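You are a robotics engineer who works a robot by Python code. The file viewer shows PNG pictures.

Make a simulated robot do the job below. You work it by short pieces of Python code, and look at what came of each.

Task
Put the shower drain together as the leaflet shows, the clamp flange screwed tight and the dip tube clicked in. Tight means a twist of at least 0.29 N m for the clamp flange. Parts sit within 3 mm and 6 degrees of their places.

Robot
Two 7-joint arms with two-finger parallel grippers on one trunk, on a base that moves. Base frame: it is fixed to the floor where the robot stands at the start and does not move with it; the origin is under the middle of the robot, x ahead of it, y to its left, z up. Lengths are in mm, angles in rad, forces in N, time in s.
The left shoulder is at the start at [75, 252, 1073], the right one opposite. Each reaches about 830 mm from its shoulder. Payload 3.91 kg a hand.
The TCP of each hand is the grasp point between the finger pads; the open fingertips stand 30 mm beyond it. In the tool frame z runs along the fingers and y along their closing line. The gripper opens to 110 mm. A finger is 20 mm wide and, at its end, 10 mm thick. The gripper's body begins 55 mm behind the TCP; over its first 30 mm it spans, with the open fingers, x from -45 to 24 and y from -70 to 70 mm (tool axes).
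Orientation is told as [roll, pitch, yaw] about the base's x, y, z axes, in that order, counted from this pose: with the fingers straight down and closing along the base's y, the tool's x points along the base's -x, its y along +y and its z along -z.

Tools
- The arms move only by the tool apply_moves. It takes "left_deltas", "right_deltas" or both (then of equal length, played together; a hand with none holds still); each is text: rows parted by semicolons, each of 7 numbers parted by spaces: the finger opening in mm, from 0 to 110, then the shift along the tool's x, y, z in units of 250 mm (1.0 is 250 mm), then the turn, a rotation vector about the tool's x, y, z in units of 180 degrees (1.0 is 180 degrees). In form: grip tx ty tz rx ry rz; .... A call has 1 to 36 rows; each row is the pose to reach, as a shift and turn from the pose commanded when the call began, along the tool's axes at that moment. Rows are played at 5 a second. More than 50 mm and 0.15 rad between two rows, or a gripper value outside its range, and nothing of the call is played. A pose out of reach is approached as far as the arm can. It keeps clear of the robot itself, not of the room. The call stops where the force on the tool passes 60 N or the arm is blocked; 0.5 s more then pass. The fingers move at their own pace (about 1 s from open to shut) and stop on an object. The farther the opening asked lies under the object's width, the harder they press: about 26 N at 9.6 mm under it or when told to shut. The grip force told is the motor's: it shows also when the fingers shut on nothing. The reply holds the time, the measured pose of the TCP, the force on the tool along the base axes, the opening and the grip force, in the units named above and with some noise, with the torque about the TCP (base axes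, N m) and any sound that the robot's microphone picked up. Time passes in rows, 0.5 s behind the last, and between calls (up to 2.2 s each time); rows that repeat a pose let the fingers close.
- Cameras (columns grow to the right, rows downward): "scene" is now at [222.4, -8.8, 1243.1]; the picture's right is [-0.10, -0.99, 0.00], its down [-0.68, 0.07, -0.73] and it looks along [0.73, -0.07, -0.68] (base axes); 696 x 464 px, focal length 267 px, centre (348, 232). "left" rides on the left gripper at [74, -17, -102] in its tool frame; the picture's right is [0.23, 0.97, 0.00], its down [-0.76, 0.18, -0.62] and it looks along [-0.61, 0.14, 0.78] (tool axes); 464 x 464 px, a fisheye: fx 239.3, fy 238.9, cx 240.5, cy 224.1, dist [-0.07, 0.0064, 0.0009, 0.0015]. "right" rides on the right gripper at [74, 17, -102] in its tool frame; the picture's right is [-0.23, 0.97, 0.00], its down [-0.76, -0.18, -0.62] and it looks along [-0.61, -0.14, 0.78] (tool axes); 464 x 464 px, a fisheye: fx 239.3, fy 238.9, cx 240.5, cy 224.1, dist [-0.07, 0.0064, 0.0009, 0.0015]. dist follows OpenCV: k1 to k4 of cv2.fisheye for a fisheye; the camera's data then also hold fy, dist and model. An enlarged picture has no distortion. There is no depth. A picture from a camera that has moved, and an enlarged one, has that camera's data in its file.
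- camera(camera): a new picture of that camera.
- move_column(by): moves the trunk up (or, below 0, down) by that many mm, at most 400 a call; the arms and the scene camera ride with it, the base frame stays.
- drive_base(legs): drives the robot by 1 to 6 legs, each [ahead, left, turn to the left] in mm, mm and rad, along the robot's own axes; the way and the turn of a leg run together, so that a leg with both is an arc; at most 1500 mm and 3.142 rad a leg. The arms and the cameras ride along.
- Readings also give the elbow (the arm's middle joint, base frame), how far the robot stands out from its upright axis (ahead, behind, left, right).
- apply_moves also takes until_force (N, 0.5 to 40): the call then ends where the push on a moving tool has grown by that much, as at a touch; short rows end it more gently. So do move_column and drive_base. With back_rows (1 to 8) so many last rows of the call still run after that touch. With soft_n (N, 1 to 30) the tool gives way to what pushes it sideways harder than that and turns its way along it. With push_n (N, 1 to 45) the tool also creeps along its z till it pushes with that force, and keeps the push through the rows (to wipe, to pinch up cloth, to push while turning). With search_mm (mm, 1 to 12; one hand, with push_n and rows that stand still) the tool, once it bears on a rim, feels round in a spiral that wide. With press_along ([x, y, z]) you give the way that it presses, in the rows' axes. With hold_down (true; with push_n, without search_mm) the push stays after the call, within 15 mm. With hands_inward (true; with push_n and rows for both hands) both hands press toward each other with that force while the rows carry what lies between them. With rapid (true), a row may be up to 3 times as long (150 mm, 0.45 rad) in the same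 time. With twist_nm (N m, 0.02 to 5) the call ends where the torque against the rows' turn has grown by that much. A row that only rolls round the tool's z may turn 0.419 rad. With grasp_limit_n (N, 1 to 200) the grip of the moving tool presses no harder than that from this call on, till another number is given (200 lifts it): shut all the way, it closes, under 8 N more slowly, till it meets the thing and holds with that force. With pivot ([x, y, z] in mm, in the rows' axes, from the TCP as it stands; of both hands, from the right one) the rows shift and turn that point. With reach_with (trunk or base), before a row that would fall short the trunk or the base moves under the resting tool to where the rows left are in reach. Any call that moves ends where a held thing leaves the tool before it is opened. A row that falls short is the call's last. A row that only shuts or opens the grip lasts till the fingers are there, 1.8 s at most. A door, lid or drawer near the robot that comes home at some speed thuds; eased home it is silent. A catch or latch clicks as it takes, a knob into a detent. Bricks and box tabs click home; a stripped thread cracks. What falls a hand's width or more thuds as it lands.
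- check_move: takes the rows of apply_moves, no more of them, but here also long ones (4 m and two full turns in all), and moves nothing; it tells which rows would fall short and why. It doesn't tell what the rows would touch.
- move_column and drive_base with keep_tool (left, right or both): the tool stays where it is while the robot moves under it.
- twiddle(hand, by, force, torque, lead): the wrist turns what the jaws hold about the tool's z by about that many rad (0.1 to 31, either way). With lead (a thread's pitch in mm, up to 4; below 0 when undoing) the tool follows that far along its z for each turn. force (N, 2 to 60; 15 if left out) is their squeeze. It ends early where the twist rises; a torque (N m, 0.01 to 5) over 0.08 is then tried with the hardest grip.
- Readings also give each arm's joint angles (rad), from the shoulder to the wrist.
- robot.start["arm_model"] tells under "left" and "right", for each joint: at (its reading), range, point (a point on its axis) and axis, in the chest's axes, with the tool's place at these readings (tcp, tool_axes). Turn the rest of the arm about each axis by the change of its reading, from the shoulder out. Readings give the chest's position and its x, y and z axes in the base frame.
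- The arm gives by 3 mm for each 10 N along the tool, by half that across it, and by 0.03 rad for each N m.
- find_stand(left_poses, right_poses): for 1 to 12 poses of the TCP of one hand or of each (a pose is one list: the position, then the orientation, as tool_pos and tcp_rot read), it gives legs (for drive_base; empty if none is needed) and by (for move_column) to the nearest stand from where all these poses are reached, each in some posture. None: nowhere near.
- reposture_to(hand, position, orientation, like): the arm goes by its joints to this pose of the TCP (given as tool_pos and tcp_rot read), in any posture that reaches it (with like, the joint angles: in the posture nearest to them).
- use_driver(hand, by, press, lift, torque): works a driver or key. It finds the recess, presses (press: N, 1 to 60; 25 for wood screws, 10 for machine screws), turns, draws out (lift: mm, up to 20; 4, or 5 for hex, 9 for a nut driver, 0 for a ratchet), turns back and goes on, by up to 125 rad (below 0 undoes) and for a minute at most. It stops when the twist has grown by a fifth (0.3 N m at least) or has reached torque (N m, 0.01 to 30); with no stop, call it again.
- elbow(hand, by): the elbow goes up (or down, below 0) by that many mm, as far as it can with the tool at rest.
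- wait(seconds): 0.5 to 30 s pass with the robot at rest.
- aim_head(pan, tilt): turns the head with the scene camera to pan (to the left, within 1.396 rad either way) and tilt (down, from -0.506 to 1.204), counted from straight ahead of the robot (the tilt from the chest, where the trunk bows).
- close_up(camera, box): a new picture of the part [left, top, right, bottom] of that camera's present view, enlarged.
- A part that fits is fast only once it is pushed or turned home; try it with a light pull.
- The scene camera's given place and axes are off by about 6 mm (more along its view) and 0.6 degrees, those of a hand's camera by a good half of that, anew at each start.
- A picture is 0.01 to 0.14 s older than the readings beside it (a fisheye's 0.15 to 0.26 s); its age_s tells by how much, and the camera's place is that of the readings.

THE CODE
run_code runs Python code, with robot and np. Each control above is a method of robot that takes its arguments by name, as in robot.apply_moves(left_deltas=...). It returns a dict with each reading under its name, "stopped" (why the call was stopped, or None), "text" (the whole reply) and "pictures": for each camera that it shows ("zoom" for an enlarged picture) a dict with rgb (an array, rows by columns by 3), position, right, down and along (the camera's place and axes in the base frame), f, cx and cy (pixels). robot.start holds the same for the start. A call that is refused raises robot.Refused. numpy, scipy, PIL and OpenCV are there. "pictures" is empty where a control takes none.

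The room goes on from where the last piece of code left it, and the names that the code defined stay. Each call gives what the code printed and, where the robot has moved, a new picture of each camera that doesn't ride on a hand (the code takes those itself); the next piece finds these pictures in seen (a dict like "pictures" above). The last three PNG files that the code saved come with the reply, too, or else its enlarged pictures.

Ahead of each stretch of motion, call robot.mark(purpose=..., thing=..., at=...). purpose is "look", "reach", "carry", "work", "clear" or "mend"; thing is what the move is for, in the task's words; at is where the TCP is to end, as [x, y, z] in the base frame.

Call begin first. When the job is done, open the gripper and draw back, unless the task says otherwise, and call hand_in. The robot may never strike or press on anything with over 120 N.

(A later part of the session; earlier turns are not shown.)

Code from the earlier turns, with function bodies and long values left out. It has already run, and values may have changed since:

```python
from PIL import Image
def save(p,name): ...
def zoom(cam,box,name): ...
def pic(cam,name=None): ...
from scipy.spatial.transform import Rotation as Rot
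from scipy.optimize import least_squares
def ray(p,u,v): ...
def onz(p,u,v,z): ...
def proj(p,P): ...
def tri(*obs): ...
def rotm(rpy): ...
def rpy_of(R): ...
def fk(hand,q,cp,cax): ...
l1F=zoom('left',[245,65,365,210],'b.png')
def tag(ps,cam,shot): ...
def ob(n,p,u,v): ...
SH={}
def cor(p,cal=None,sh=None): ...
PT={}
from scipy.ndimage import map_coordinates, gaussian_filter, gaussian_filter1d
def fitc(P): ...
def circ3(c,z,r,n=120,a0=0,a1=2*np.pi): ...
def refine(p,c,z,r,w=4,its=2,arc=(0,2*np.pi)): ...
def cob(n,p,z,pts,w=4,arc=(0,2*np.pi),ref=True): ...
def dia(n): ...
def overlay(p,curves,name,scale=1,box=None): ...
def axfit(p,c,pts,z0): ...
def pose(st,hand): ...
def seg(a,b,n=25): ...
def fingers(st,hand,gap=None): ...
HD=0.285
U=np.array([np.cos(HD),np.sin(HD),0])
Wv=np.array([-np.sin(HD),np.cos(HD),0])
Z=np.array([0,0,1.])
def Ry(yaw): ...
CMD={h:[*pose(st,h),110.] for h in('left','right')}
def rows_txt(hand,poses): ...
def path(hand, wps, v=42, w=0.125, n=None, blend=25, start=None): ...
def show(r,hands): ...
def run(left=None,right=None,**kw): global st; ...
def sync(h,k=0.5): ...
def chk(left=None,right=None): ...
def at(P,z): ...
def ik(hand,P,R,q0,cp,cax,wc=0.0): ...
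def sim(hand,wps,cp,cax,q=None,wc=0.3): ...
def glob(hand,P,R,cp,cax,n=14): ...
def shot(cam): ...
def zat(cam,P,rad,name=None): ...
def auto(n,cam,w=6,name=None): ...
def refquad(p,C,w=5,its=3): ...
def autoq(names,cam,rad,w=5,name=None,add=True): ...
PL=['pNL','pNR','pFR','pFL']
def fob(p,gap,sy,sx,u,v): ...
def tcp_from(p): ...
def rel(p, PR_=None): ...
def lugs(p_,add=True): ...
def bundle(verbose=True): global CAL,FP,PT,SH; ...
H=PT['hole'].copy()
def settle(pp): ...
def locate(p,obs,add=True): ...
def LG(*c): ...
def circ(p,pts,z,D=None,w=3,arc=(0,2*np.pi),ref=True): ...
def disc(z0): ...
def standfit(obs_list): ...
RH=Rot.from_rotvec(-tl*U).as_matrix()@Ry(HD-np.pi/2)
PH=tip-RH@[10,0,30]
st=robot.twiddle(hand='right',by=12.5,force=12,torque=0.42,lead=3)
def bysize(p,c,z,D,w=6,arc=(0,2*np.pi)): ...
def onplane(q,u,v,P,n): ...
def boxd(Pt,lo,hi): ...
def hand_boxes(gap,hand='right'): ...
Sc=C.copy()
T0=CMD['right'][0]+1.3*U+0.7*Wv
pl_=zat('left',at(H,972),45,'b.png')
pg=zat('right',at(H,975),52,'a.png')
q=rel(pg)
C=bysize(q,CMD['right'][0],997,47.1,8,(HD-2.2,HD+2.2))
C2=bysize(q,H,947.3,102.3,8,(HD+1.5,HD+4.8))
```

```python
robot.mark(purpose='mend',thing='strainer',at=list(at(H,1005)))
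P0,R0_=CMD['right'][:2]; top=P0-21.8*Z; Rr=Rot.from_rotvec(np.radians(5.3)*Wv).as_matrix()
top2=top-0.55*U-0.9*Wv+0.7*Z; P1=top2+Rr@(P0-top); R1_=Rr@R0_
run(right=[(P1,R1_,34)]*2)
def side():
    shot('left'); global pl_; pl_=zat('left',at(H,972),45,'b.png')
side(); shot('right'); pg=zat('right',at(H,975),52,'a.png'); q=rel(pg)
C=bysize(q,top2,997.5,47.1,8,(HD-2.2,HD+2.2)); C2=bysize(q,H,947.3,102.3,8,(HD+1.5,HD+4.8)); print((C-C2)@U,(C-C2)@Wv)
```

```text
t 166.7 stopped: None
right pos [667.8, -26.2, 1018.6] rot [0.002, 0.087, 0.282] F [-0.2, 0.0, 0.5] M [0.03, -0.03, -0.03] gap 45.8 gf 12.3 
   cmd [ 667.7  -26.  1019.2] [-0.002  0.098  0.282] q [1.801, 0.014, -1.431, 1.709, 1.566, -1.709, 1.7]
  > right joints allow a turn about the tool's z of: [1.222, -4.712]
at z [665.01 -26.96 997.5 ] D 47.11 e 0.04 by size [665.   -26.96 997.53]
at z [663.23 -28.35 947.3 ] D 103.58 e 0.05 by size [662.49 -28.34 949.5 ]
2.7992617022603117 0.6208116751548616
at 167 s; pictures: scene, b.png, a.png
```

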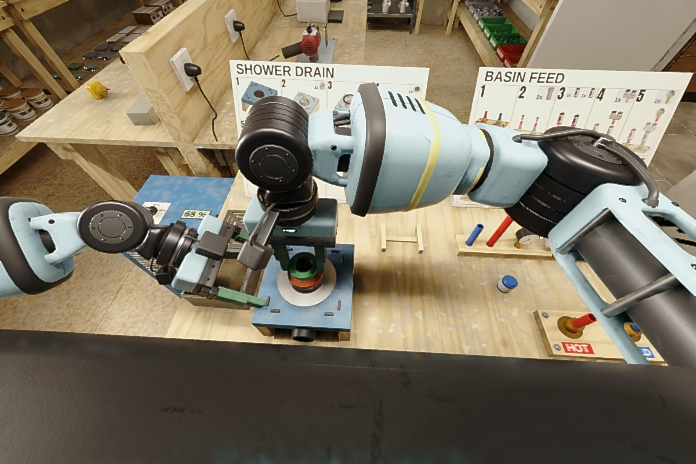

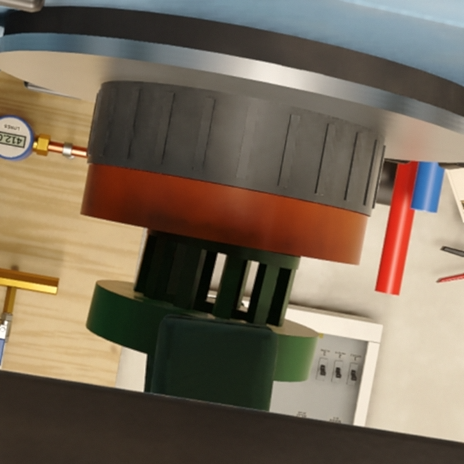

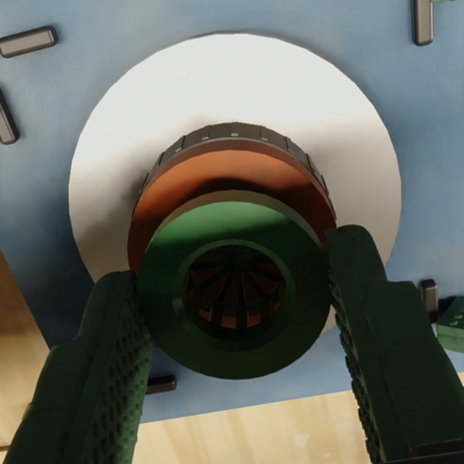

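```python
robot.mark(purpose='carry',thing='strainer',at=list(at(H,1005)))
T0=P1-0.5*Wv
run(right=[(at(T0,z),R1_,34) for z in(1018,1016,1013,1010,1007,1005,1003,1001)],until_force=3.5)
side()
```

```text
t 168.8 stopped: stopped in row 8 (right hand): the force on the tool changed by as much as was asked; the commanded pose now lies on the row's line, as far along as the tool got
right pos [667.9, -25.8, 1006.2] rot [0.003, 0.095, 0.283] F [0.1, 0.1, -0.9] M [0.02, -0.02, -0.01] gap 45.8 gf 12.3 
   cmd [ 667.9  -25.8 1006.2] [0.003 0.095 0.283] q [1.778, 0.016, -1.449, 1.703, 1.546, -1.695, 1.689]
  > right joints allow a turn about the tool's z of: [1.222, -4.538]
  > stopped in row 8 (right hand): the force on the tool changed by as much as was asked; the commanded pose now lies on the row's line, as far along as the tool got
at 169 s; pictures: scene, b.png
```

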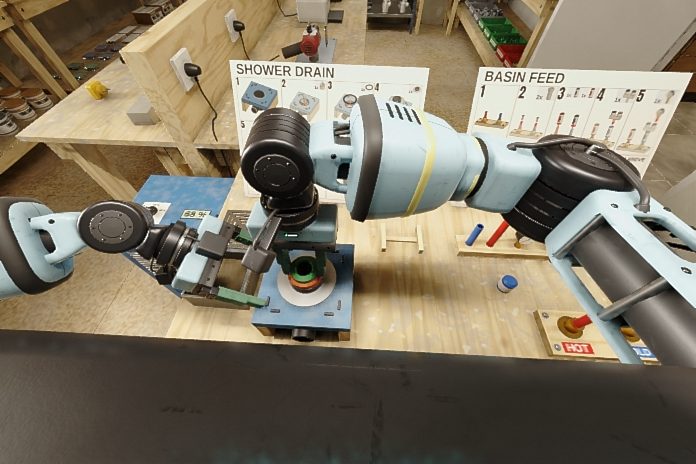

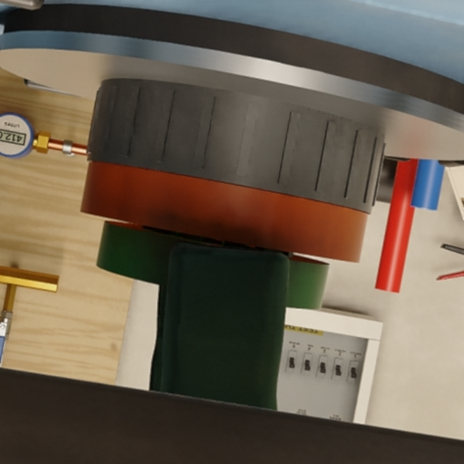

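```python
P0=CMD['right'][0].copy(); PRk=at(H,1070)-235*Wv-20*U
robot.mark(purpose='clear',thing='strainer',at=list(PRk))
run(right=[(P0,CMD['right'][1],58)])
run(right=path('right',[(at(P0,1050),None,60),(PRk,Ry(HD+0.5),80)],v=38,blend=20))
side(); shot('scene'); ps=zat('scene',at(H,955),85,'a.png')
FR=['fNL','fNR','fFR','fFL']; C=np.array([PT[n] for n in FR]); print(C,C.mean(0),[np.linalg.norm(C[i]-C[i-1]).round(1) for i in range(4)])
def sq(C):
    C=np.array(C); a=C[3]-C[0]+C[2]-C[1]; b=C[0]-C[1]+C[3]-C[2]
    return C.mean(0),(np.arctan2(a[1],a[0])+np.arctan2(b[1],b[0])-np.pi/2)/2,np.linalg.norm(a)/2,np.linalg.norm(b)/2
print(sq(C),sq([PT[n] for n in PL]),[PT[n] for n in('gNR','gFR','gFL')])
print([(((PT['lug%d'%i]-H)@U).round(1),((PT['lug%d'%i]-H)@Wv).round(1)) for i in range(8)])
def topview(p_,C,ang,half,res,name=None,grid=None):
    q=cor(p_); u_=np.array([np.cos(ang),np.sin(ang),0]); w_=np.array([-u_[1],u_[0],0]); g=np.arange(-half,half+1e-6,res); X,Y=np.meshgrid(g,g)
    uv=proj(q,C-X.reshape(-1,1)*w_-Y.reshape(-1,1)*u_); im=np.stack([map_coordinates(p_['rgb'][...,k],[uv[:,1],uv[:,0]],order=1) for k in range(3)],-1).reshape(len(g),len(g),3)
    for v in(grid or []):
        for s_ in(-1,1):
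            i=int(round((half+s_*v)/res)); im[i,::4]=[255,0,0]; im[::4,i]=[255,0,0]
    if name: Image.fromarray(im).save(name)
    return im
c,a,_,_=sq(C); topview(l1F,c,a,70,.2,'c.png',[56,46]);
```

```text
t 169.3 stopped: None
right pos [667.8, -27.6, 1005.3] rot [0.003, 0.095, 0.283] F [0.7, 0.3, 0.6] M [0.03, -0.06, -0.03] gap 57.8 gf 0.0 
   cmd [ 667.9  -25.8 1006.2] [0.003 0.095 0.283] q [1.778, 0.017, -1.449, 1.705, 1.545, -1.695, 1.689]
  > left_mean force: [-3.6, 3.45, 17.49]
  > right_mean force: [-0.03, 0.06, -0.15]
  > right joints allow a turn about the tool's z of: [1.222, -4.538]
t 171.7 stopped: None
right pos [713.5, -260.2, 1069.5] rot [-0.001, -0.005, 0.785] F [0.9, -0.3, -0.6] M [0.0, -0.04, 0.01] gap 80.2 gf 0.1 
   cmd [ 712.7 -259.1 1070. ] [0.    0.    0.785] q [1.864, 0.752, -1.281, 2.328, 1.714, -1.78, 1.089]
  > right joints allow a turn about the tool's z of: [1.92, -4.014]
[[571.875 184.723 908.926]
 [600.263  76.409 908.588]
 [707.095 104.768 908.784]
 [678.965 211.969 908.849]] [639.55  144.467 908.787] [np.float64(110.5), np.float64(112.0), np.float64(110.5), np.float64(110.8)]
(array([639.55 , 144.467, 908.787]), np.float64(0.2553911151698356), np.float64(110.51498983085568), np.float64(111.40147995600108)) (array([665.642, -28.085, 939.398]), np.float64(0.2865580601667108), np.float64(159.2084856991733), np.float64(159.38740454071637)) [array([724.881, 124.226, 877.524]), array([823.35 , 152.437, 877.577]), array([794.341, 250.947, 877.621])]
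[(np.float64(-44.1), np.float64(59.7)), (np.float64(-59.5), np.float64(44.1)), (np.float64(-59.5), np.float64(-44.1)), (np.float64(-44.1), np.float64(-59.6)), (np.float64(43.9), np.float64(-59.5)), (np.float64(59.8), np.float64(-44.1)), (np.float64(59.8), np.float64(44.1)), (np.float64(44.0), np.float64(59.9))]
at 172 s; pictures: scene, b.png, a.png, c.png
```

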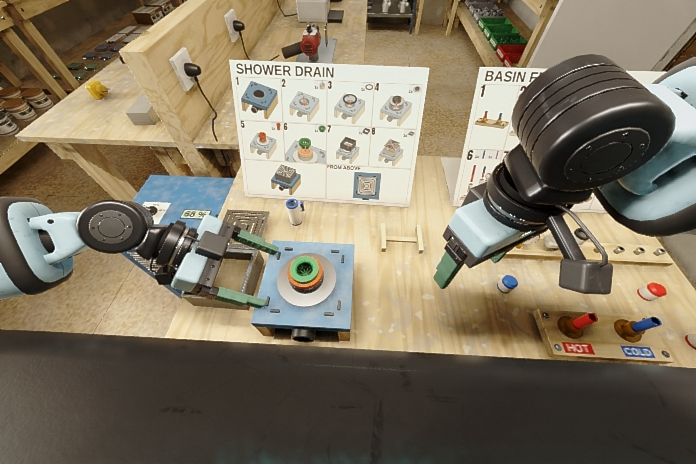

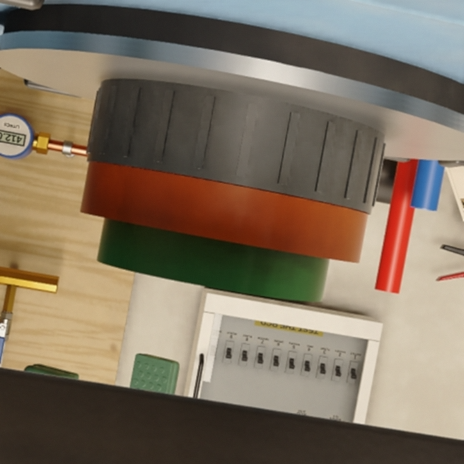

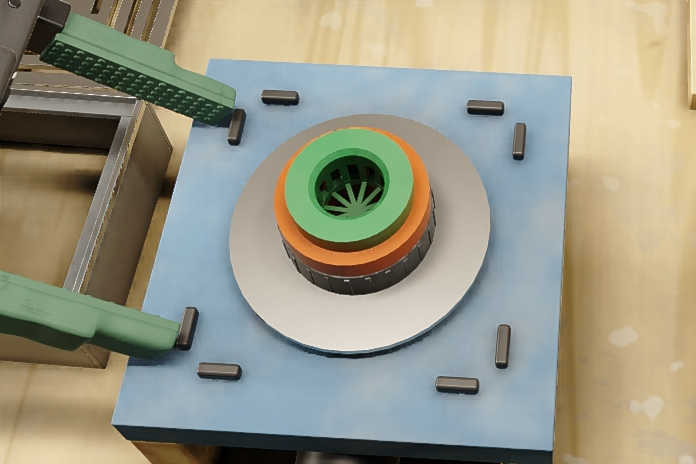

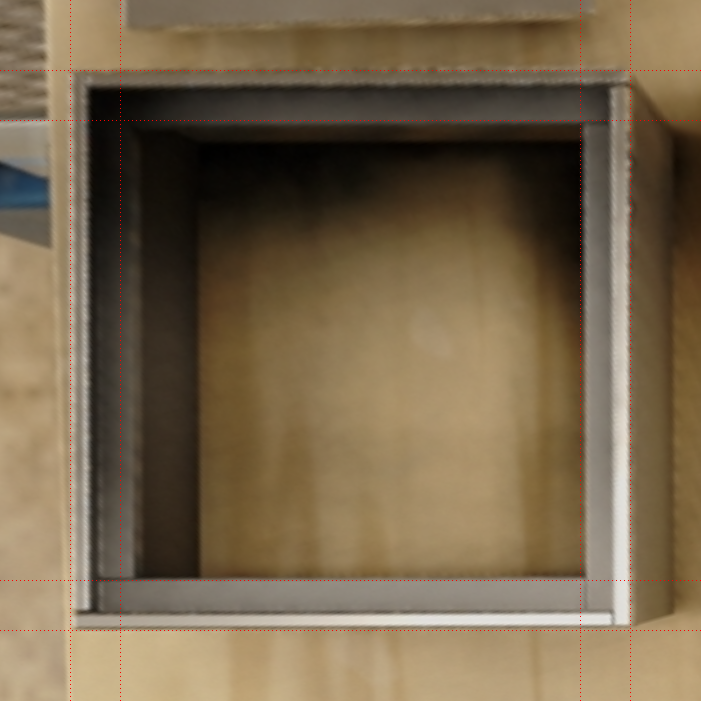

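```python
Cf,af,_,_=sq([PT[n] for n in FR]); uf=np.array([np.cos(af),np.sin(af),0]); wf=np.array([-uf[1],uf[0],0])
Pw=Cf+50.5*uf; RF=Ry(af-np.pi/2)
CMD['left']=[PH-8*Z,RH,90.]
robot.mark(purpose='reach',thing='frame',at=list(at(Pw,919)))
pp=settle(path('left',[(PH+24*Z+6*Wv,RH,90),(at(Pw,980),RF,40),(at(Pw,956),RF,36)],v=30,blend=15))
run(left=pp); sync('left',.8)
shot('left'); pl_=zat('left',Cf,90,'a.png'); shot('scene'); ps=zat('scene',Cf,90,'b.png'); print(tcp_from(pl_)[0],rpy_of(tcp_from(pl_)[1]))
topview(rel(pl_),Cf,af,70,.2,'c.png',[55.5,45.5]);
```

```text
t 174.7 stopped: None
left pos [687.5, 160.2, 957.0] rot [0.003, -0.002, -1.315] F [0.0, -0.1, -0.1] M [0.01, -0.01, 0.02] gap 37.3 gf 0.1 
   cmd [688.4 157.2 956. ] [ 0.     0.    -1.315] q [1.885, 0.962, -1.695, 2.047, 1.485, -1.443, -0.51]
  > left joints allow a turn about the tool's z of: [2.443, -3.491]
[686.75  157.585 955.848] [ 0.003 -0.001 -1.314]
at 175 s; pictures: scene, a.png, b.png, c.png
```

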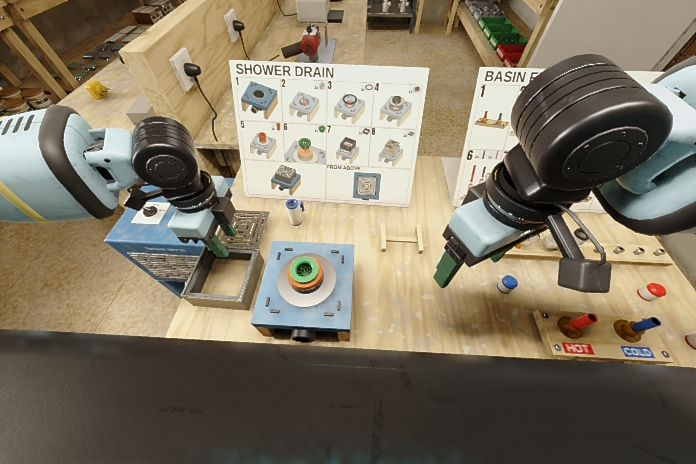

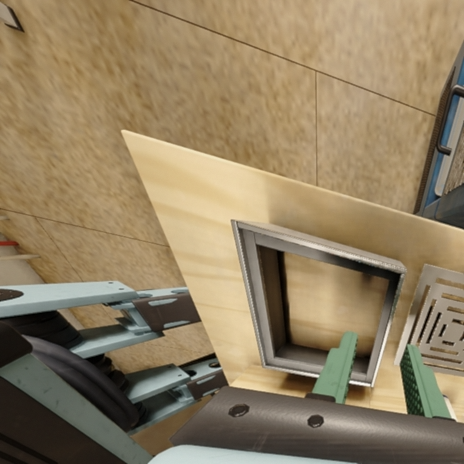

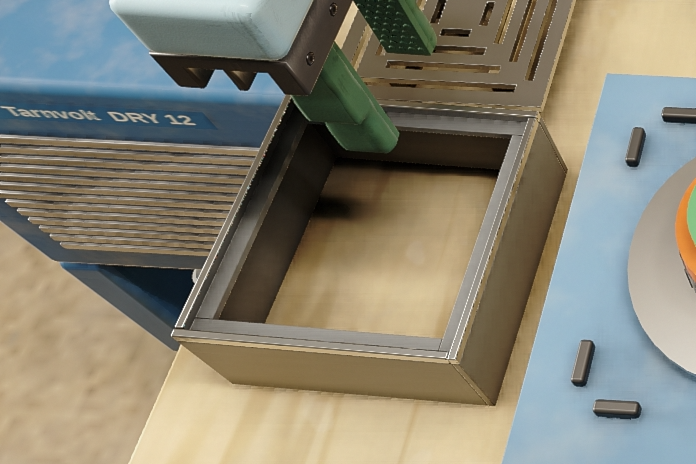

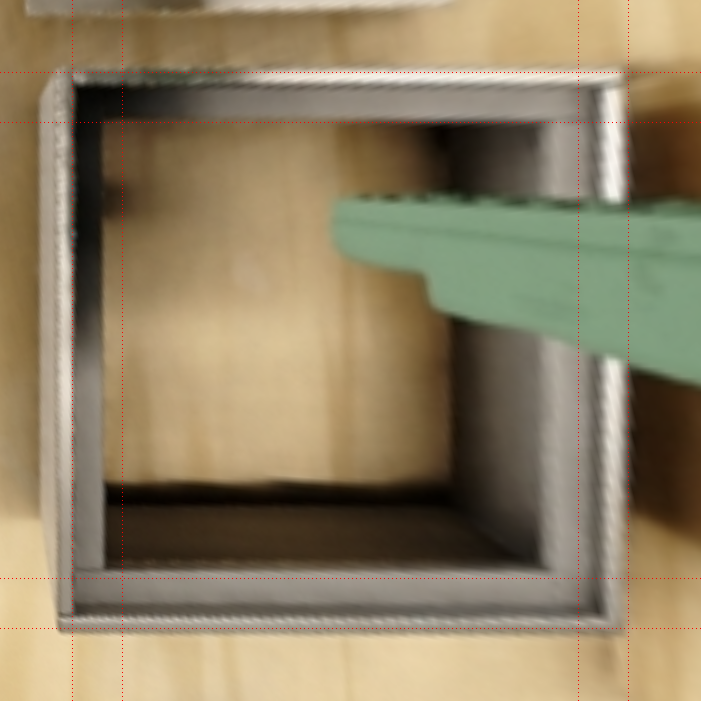

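```python
P0=CMD['left'][0]+1.2*wf+0.2*uf; CMD['left'][0][2]-=0.7
RF=Ry(af-np.pi/2)
run(left=[(at(P0,z),RF,g) for z,g in((945,32),(932,27),(919,22))],until_force=4)
assert not st['stopped']
run(left=[(at(P0,919),RF,0)],grasp_limit_n=200)
shot('left'); pl0=zat('left',Cf,66,'a.png'); pl0=rel(pl0); topview(pl0,Cf,af,70,.2,'c.png',[55.5,45.5]); CMD0=[x_.copy() if hasattr(x_,'copy') else x_ for x_ in CMD['left']]
shot('scene'); ps=zat('scene',at(H,945),100,'b.png'); SH[ps['shot']]=SH['S10']
C,es=refquad(ps,[PT[n] for n in PL]); print(sq(C),es); bysize(ps,H,947.3,102.3,4,(HD+2.2,HD+5.8))
```

```text
t 176.6 stopped: None
left pos [686.3, 159.1, 918.7] rot [0.003, -0.002, -1.315] F [0.7, -0.5, 0.2] M [0.01, -0.02, 0.01] gap 22.1 gf 0.0 
   cmd [687.6 160.8 919. ] [ 0.     0.    -1.315] q [1.812, 0.953, -1.721, 2.021, 1.412, -1.384, -0.513]
  > left joints allow a turn about the tool's z of: [2.443, -3.491]
t 177.2 stopped: None
left pos [686.4, 159.1, 918.7] rot [0.003, -0.002, -1.315] F [0.4, -0.3, 0.0] M [0.02, -0.04, 0.0] gap 9.5 gf 25.9 
   cmd [687.6 160.8 919. ] [ 0.     0.    -1.315] q [1.812, 0.953, -1.721, 2.021, 1.41, -1.384, -0.513]
  > left_mean force: [-0.01, -0.17, 0.15]
  > right_mean force: [0.32, 0.24, 0.5]
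  > left joints allow a turn about the tool's z of: [2.443, -3.491]
(array([665.769, -28.021, 939.398]), np.float64(0.2836797457478213), np.float64(159.97573081761317), np.float64(160.121030502464)) [0.04 0.12 0.08 0.06]
at z [665.88 -27.95 947.3 ] D 102.11 e 0.04 by size [666.19 -27.69 946.51]
at 177 s; pictures: scene, a.png, c.png, b.png
```

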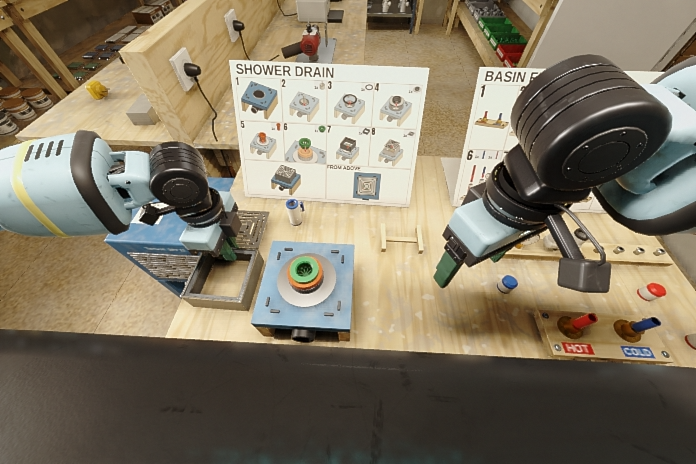

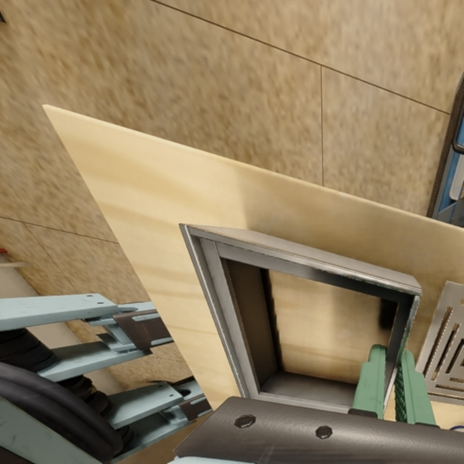

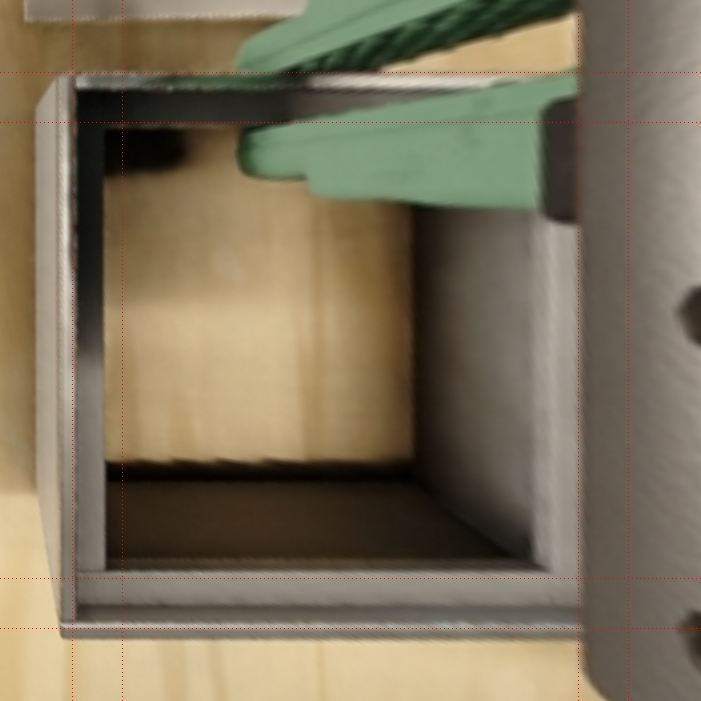

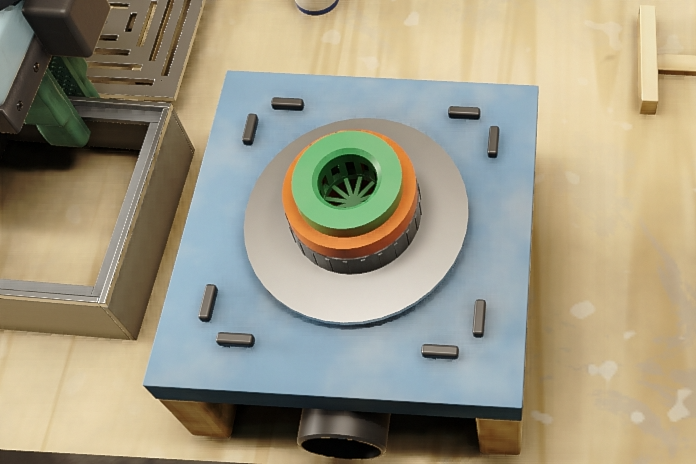

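```python
RP_=Ry(HD-np.pi/2); T0=H+50.8*U+np.array([.5,.8,0])
robot.mark(purpose='carry',thing='frame',at=list(at(T0,999)))
P0=CMD['left'][0].copy()
run(left=settle(settle(path('left',[(at(P0,1000),None,None),(at(P0*.85+T0*.15,1062),None,None),(at(T0,1064),RP_,None),(at(T0,1016),RP_,None)],v=30,blend=18))))
shot('left'); pl_=zat('left',at(H,965)+25*Wv,62,'a.png'); shot('scene'); ps=zat('scene',at(H,960),95,'b.png'); shot('right'); pr_=zat('right',at(H,960),80,'c.png')
```

```text
t 180.4 stopped: None
left pos [714.2, -13.0, 1017.1] rot [0.002, -0.005, -1.289] F [-1.6, -0.5, -1.2] M [-0.01, -0.06, 0.0] gap 9.5 gf 26.0 
   cmd [ 715.   -12.9 1016. ] [ 0.     0.    -1.286] q [1.988, 0.496, -1.625, 1.997, 1.62, -1.522, -0.079]
  > left_mean force: [0.32, -0.36, -1.26]
  > right_mean force: [-0.4, -0.19, -0.17]
  > left joints allow a turn about the tool's z of: [2.793, -3.142]
at 180 s; pictures: scene, a.png, b.png, c.png
```

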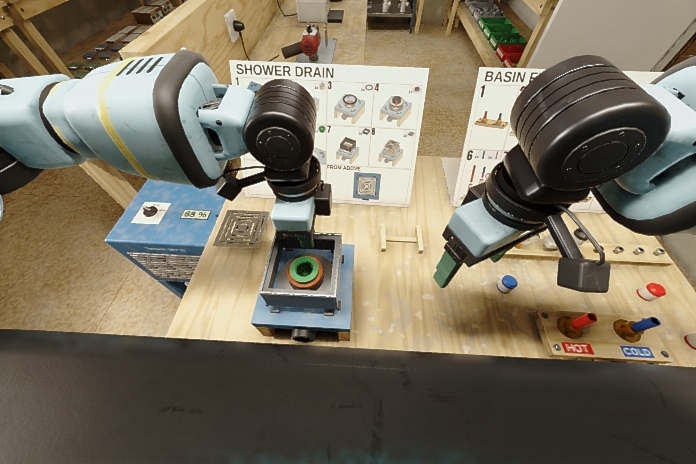

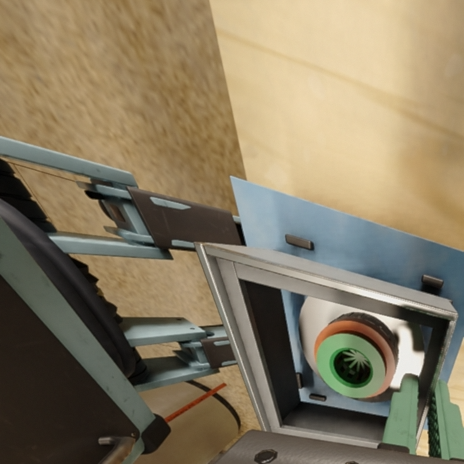

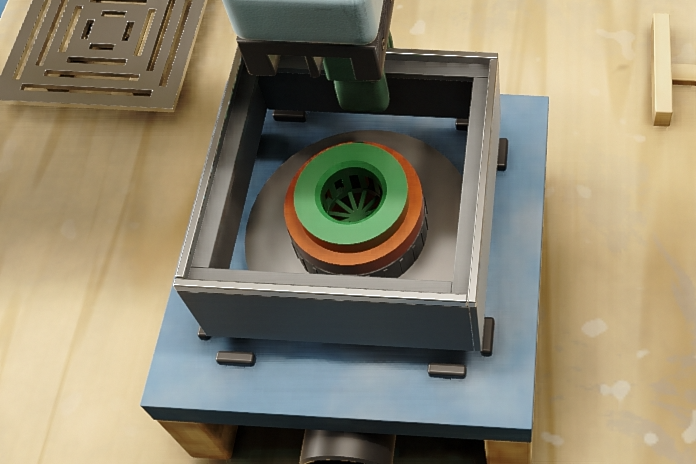

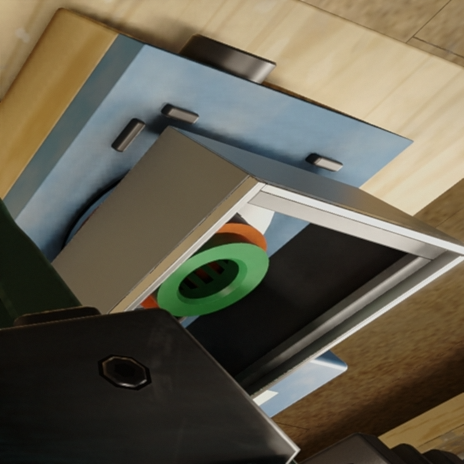

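```python
UU=lambda a:np.array([np.cos(a),np.sin(a),0])
ZP=939.3; H=np.array([665.75,-28.0,ZP])
def S_(u,w,z): return H+u*U+w*Wv+z*Z
MOD={'pNL':S_(-80,80,0),'pNR':S_(-80,-80,0),'pFR':S_(80,-80,0),'pFL':S_(80,80,0)}
for i,(u,w) in enumerate([(-44.2,59.8),(-59.8,44.2),(-59.8,-44.2),(-44.2,-59.8),(44.2,-59.8),(59.8,-44.2),(59.8,44.2),(44.2,59.8)]): MOD['lug%d'%i]=S_(u,w,4.2)
PT.update(MOD)
locate(ps,{**LG(None,(235,357),(447,369),(487,335),(503,153)),'pNL':(141,406),'pNR':(533,430),'pFR':(549,97)},add=False)
locate(pr_,{**LG(None,(324,163),(181,114),(129,136)),'pNL':(414,141),'pNR':(144,43),'pFL':(348,367)},add=False)
locate(pl_,{**LG((299,243),None,None,(317,398),None,None,None,(432,282)),'pNL':(230,176)},add=False)
def posefit(obs,C0,a0=HD):
    def f(x):
        R=Rot.from_euler('z',a0).as_matrix()@Rot.from_rotvec(x[3:]).as_matrix(); r=[]
        for p_,m,uv in obs:
            o,d=ray(cor(p_),*uv); r.append(np.cross(C0+x[0]*U+x[1]*Wv+x[2]*Z+R@np.array(m,float)-o,d))
        return np.ravel(r)
    so=least_squares(f,np.zeros(6)); print('dU,dW,dZ',so.x[:3].round(2),'rot deg (U,W,Z)',np.degrees(so.x[3:]).round(2),'res',np.linalg.norm(so.fun.reshape(-1,3),axis=1).round(1)); return so.x
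a=55.7;hh=49.3
fo=[(ps,(-a,a,hh),(173,281)),(ps,(-a,-a,hh),(473,301)),(ps,(a,-a,hh),(498,54)),(ps,(-a,a,0),(206,335)),(ps,(-a,-a,0),(478,351)),(pr_,(-a,-a,hh),(258,180)),(pr_,(-a,-a,0),(168,125)),(pl_,(-a,a,hh),(194,241)),(pl_,(a,a,hh),(457,315))]
x=posefit(fo,H)
def boxcurves(x,C0,a,hh,a0=HD):
    R=Rot.from_euler('z',a0).as_matrix()@Rot.from_rotvec(x[3:]).as_matrix(); c=[(-a,a),(-a,-a),(a,-a),(a,a)]
    return [np.vstack([seg((*c[i],z),(*c[i-1],z),20) for i in range(4)])@R.T+C0+x[0]*U+x[1]*Wv+x[2]*Z for z in(hh,0)]
for p_,n in((ps,'a.png'),(pr_,'b.png'),(pl_,'c.png')): overlay(p_,boxcurves(x,H,a,hh)+boxcurves(np.zeros(6),H,80,0)[:1],n,2)
```

```text
S25 shift [ 0.4 -0.2 -2.2] rms 0.53 
R28 shift [10.8  4.5  0.2] rms 21.43 tcp [ 708.8 -263.1 1065.6] [0.004 0.112 0.661]
L33 shift [2.3 1.3 0.3] rms 0.26 tcp [ 715.4  -14.1 1016.7] [ 0.001 -0.004 -1.287]
dU,dW,dZ [ 1.97  0.31 14.13] rot deg (U,W,Z) [2.67 0.85 1.1 ] res [2.4 2.6 1.9 0.9 1.1 3.5 3.7 2.2 1.9]
at 180 s; pictures: a.png, b.png, c.png
```

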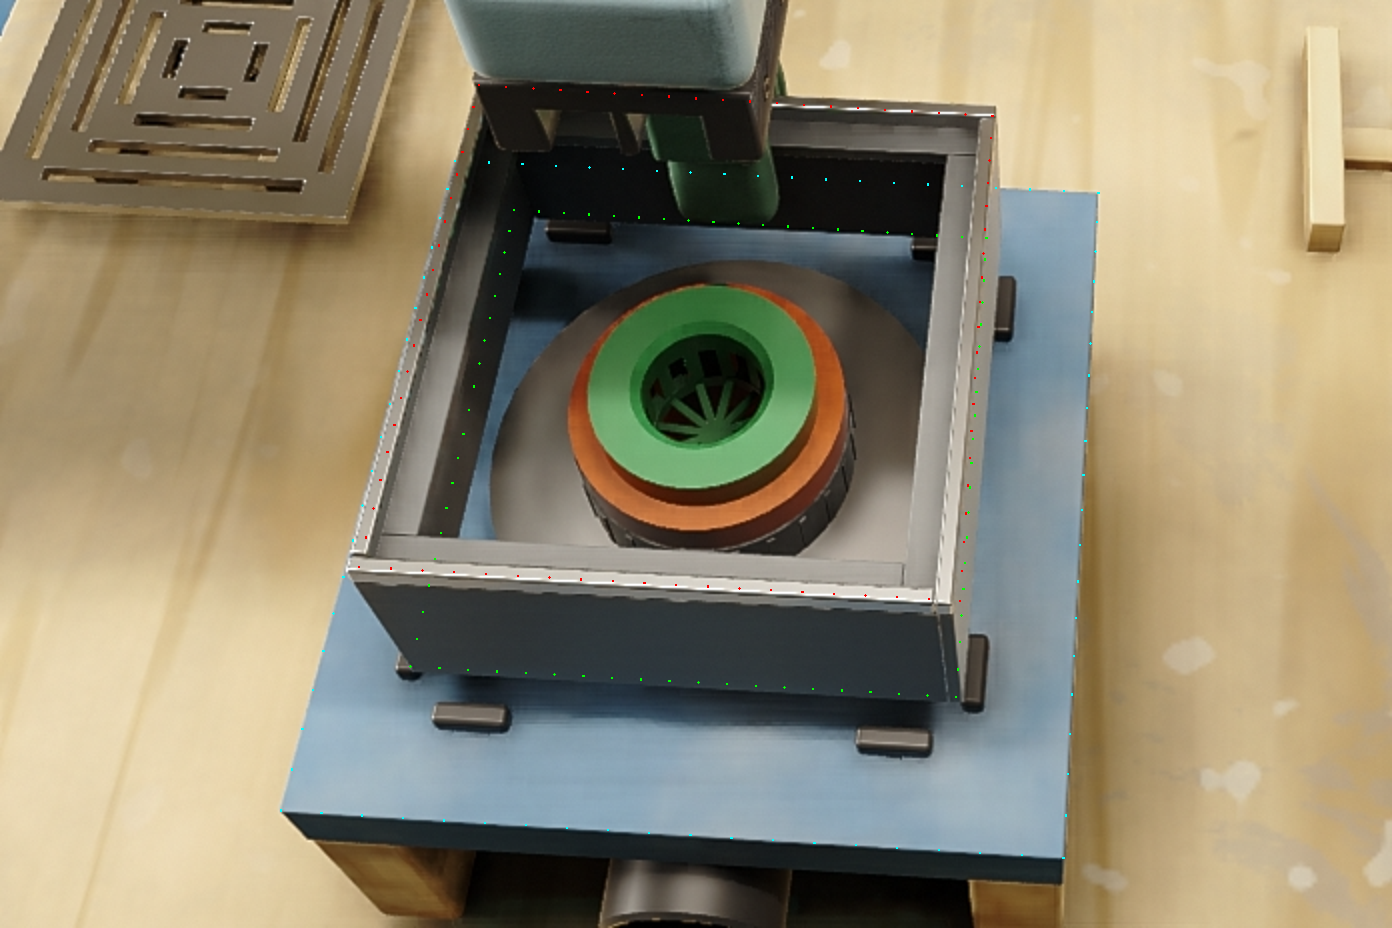

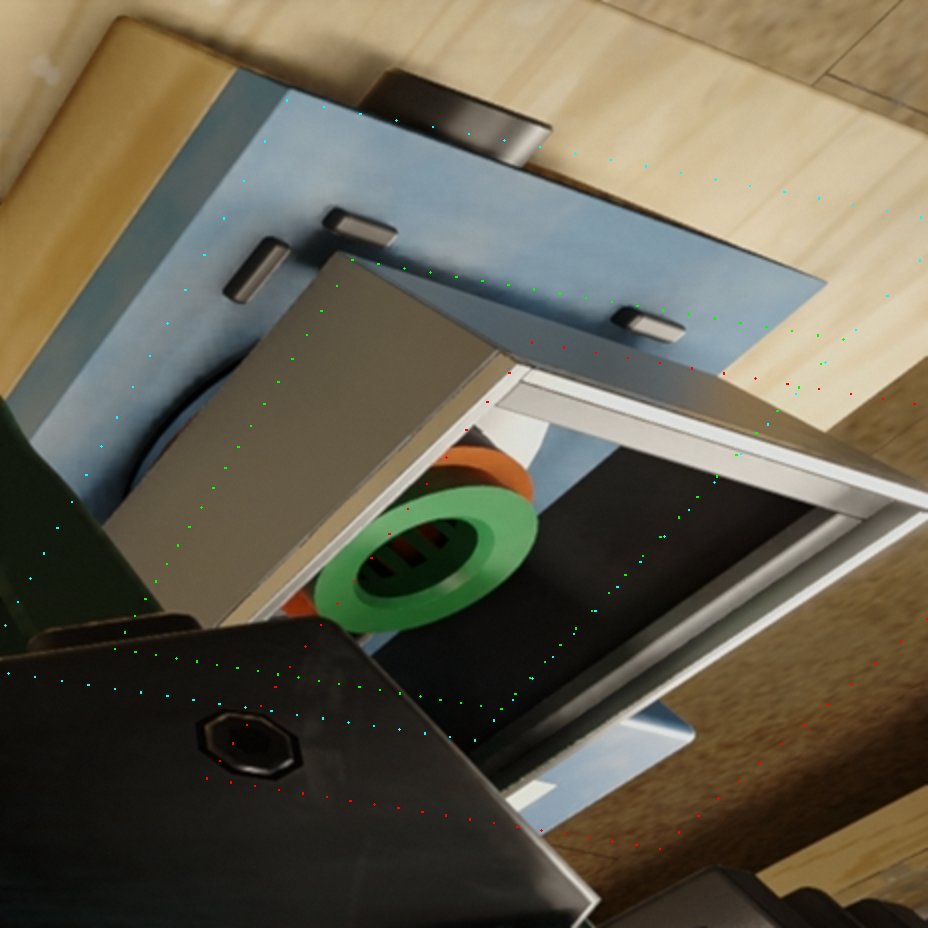

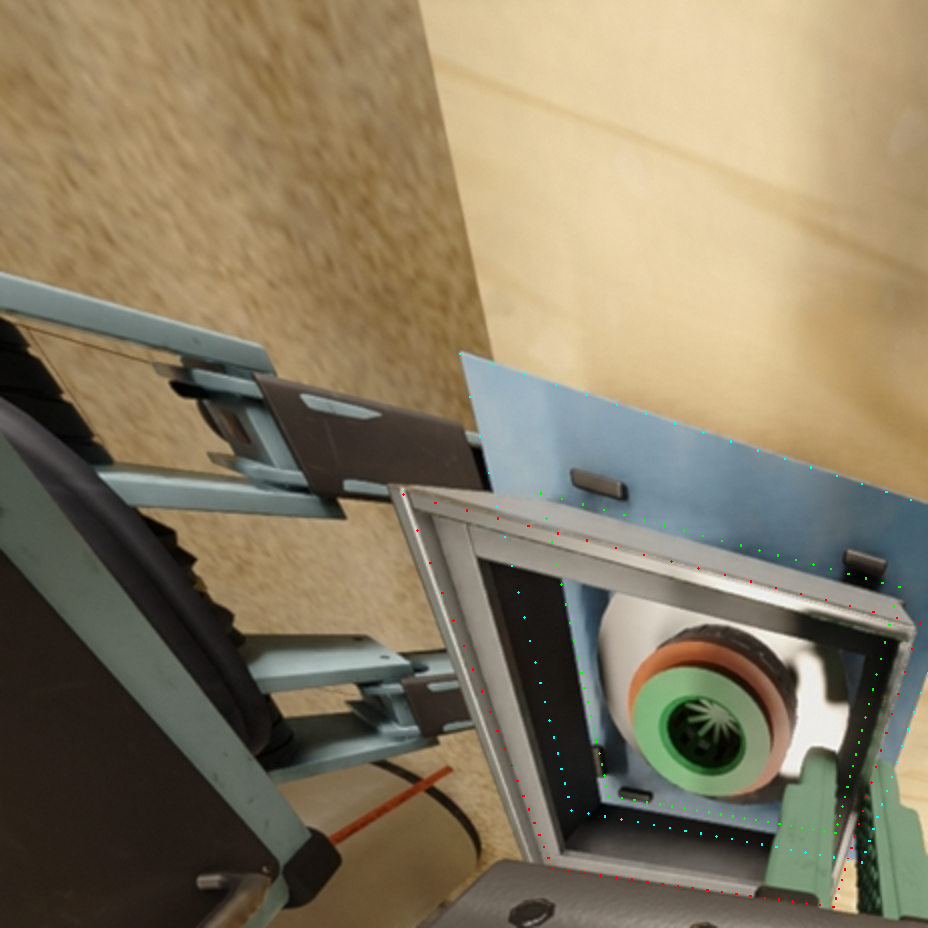

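```python
locate(pr_,{**LG(None,(326,163),(183,114),(131,136)),'pNL':(414,141),'pNR':(144,43)},add=False)
locate(ps,{**LG(None,(235,356.5),(447,369),(488,335),(503,152)),'pNL':(141,406),'pNR':(532,429),'pFR':(549,96.5)},add=False)
fo=[(ps,(-a,a,hh),(173,283)),(ps,(-a,-a,hh),(475,302)),(ps,(a,-a,hh),(498,53)),(ps,(-a,a,0),(207,335)),(ps,(-a,-a,0),(479,351)),(pr_,(-a,-a,hh),(258,180)),(pr_,(-a,-a,0),(168,125)),(pl_,(-a,a,hh),(194,242)),(pl_,(a,a,hh),(457,315)),(pl_,(a,a,0),(450,301))]
x=posefit(fo,H)
for p_,n in((ps,'a.png'),(pr_,'b.png'),(pl_,'c.png')): overlay(p_,boxcurves(x,H,a,hh)+boxcurves(np.zeros(6),H,80,0)[:1],n,2)
# shift of the frame in the hand since the grasp
P_,R_=CMD0[:2]
for p_,PR_,uvs in((pl0,CMD0,[(179,224),(422,288),(415,276)]),(rel(pl_),CMD['left'],[(194,242),(457,315),(450,301)])):
    print([ (PR_[1].T@(onz(cor(p_),*uv,PR_[0][2]-dz)-PR_[0])).round(1) for uv,dz in zip(uvs,(10,10,59.3))])
```

```text
R28 shift [-2.5 -1.1  0.8] rms 0.55 tcp [ 717.5 -261.3 1069.4] [-0.001  0.     0.786]
S25 shift [ 0.4 -0.1 -2. ] rms 0.42 
dU,dW,dZ [ 0.78 -1.93 18.23] rot deg (U,W,Z) [ 0.21 -0.41 -0.22] res [0.9 0.5 0.4 1.1 0.7 0.4 1.1 0.5 0.3 1.3]
[array([  53.9, -107.7,   10. ]), array([55.2,  4.4, 10. ]), array([54.9,  6. , 59.3])]
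[array([  54.2, -107.6,   10. ]), array([54. ,  4.6, 10. ]), array([53.9,  6.4, 59.3])]
at 180 s; pictures: a.png, b.png, c.png
```

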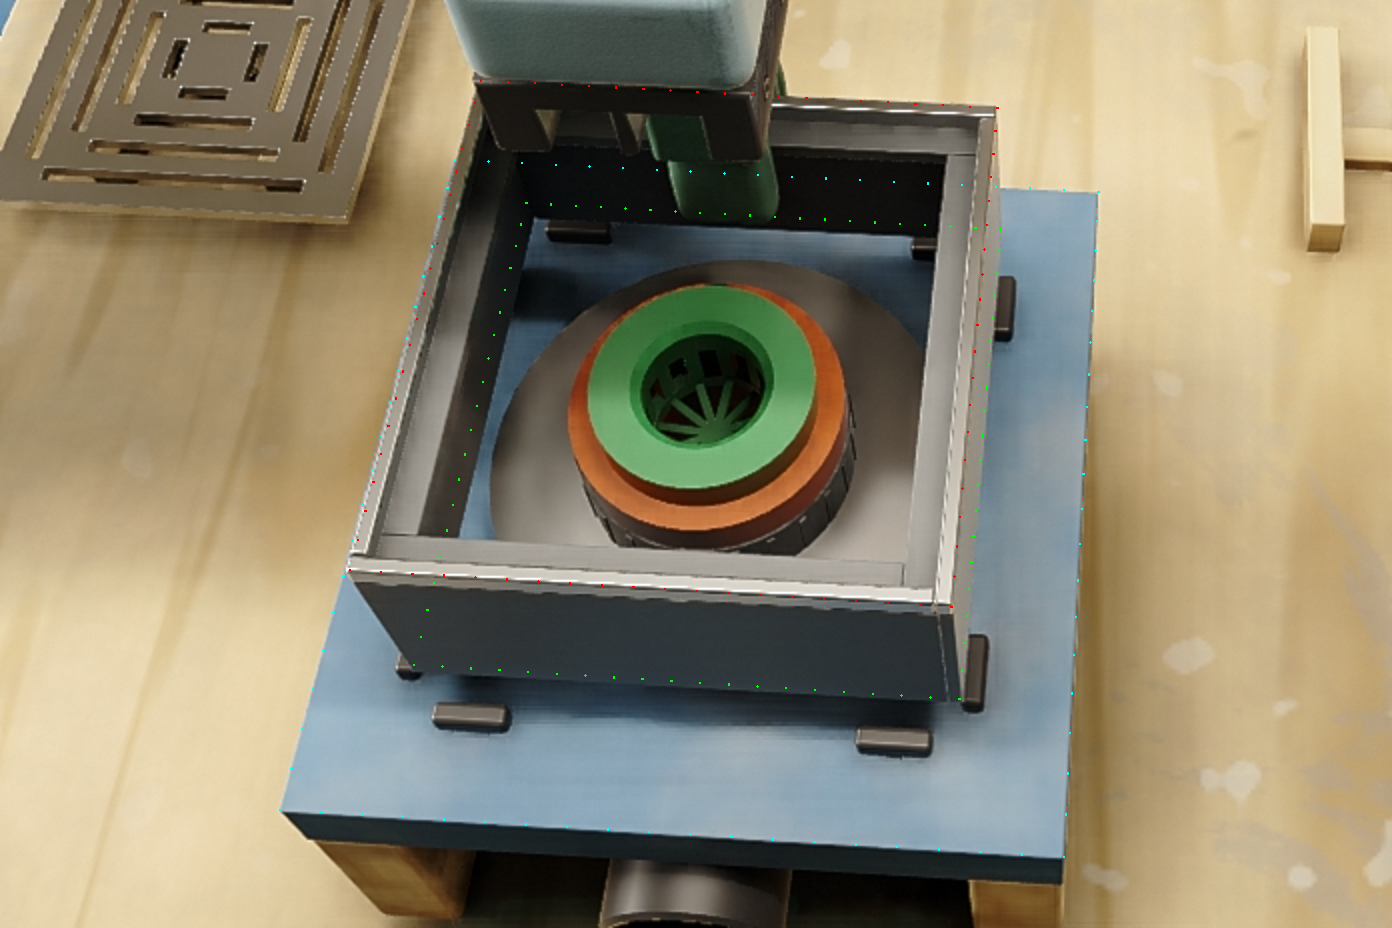

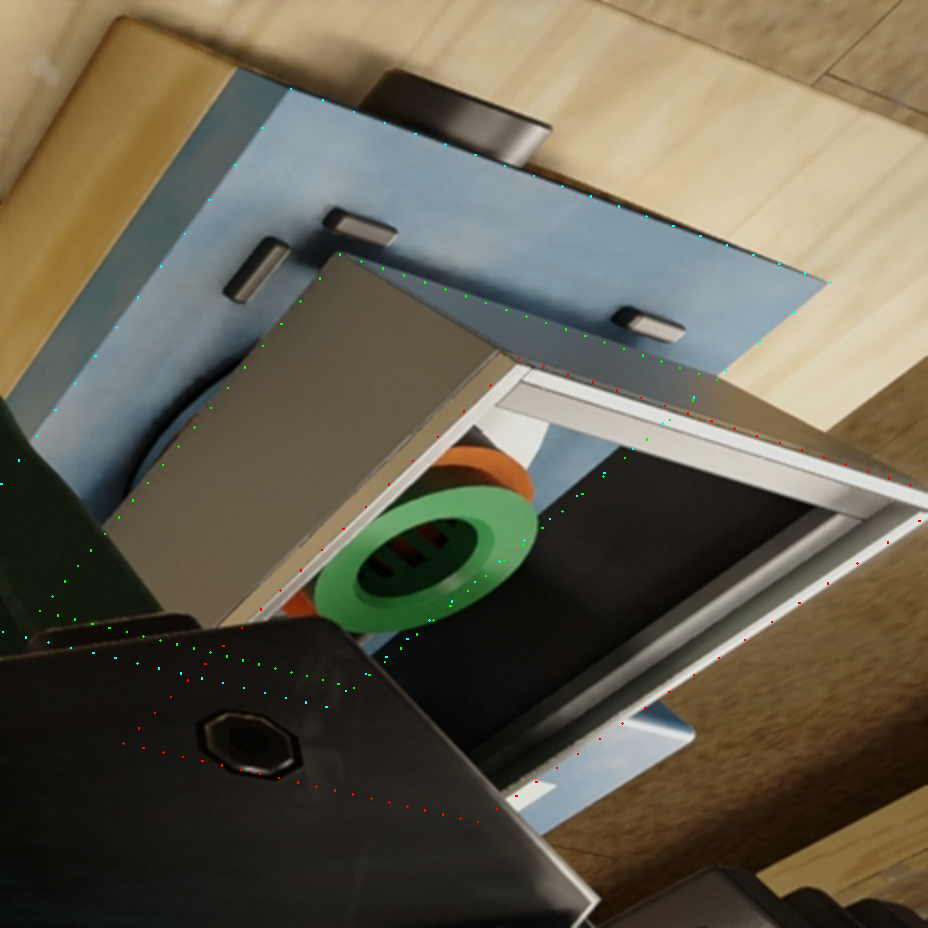

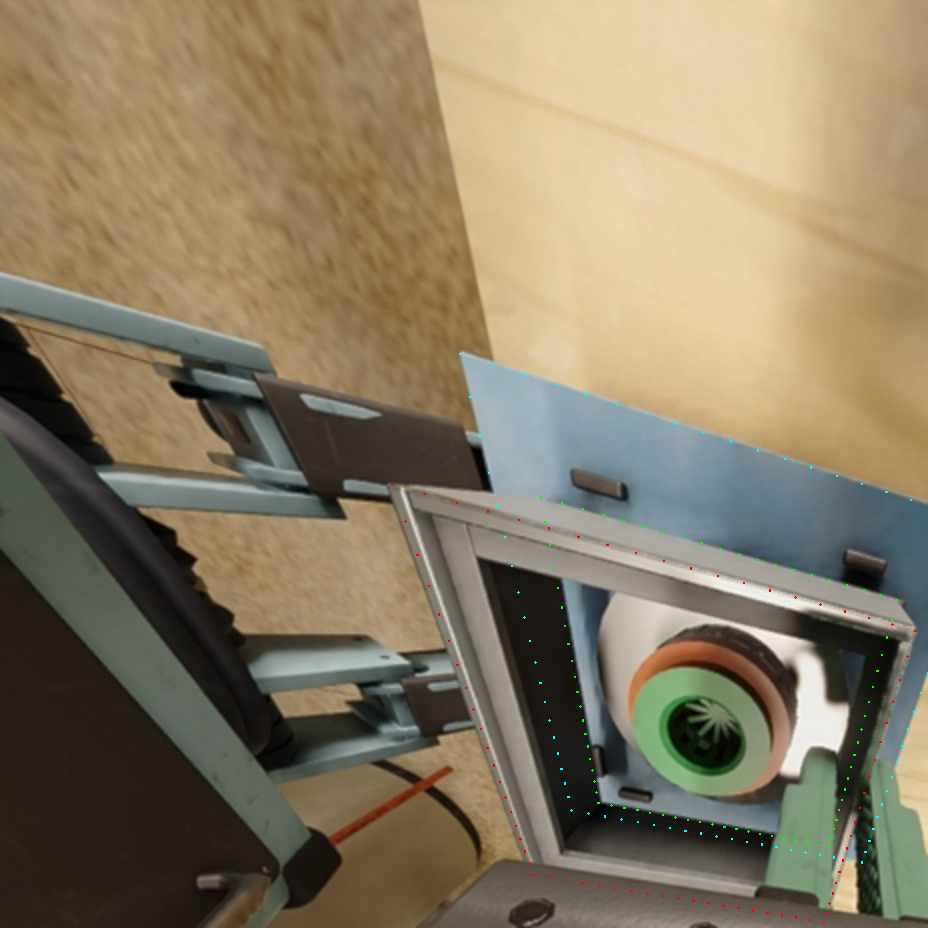

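```python
P0=CMD['left'][0].copy(); T0=P0-0.7*U+1.9*Wv
run(left=[(T0-dz*Z,RP_,0) for dz in(3,6,9,12,15,17,19,21)],until_force=4)
print('went down',1016.9-st['left_tool_pos'][2])
shot('left'); pl_=zat('left',at(H,955)+35*Wv+10*U,55,'a.png'); shot('scene'); ps=zat('scene',at(H,955),92,'b.png'); shot('right'); pr_=zat('right',at(H,950)-20*U-25*Wv,62,'c.png')
```

```text
t 182.7 stopped: stopped in row 8 (left hand): the force on the tool changed by as much as was asked; the commanded pose now lies on the row's line, as far along as the tool got
left pos [714.6, -11.0, 999.9] rot [0.002, -0.004, -1.289] F [0.9, -0.3, -0.6] M [0.06, -0.03, 0.02] gap 9.5 gf 26.6 
   cmd [714.6 -11.  999.9] [ 0.002 -0.004 -1.289] q [1.957, 0.497, -1.644, 1.998, 1.58, -1.504, -0.077]
  > left joints allow a turn about the tool's z of: [2.793, -2.967]
  > stopped in row 8 (left hand): the force on the tool changed by as much as was asked; the commanded pose now lies on the row's line, as far along as the tool got
went down 17.0
at 183 s; pictures: scene, a.png, b.png, c.png
```

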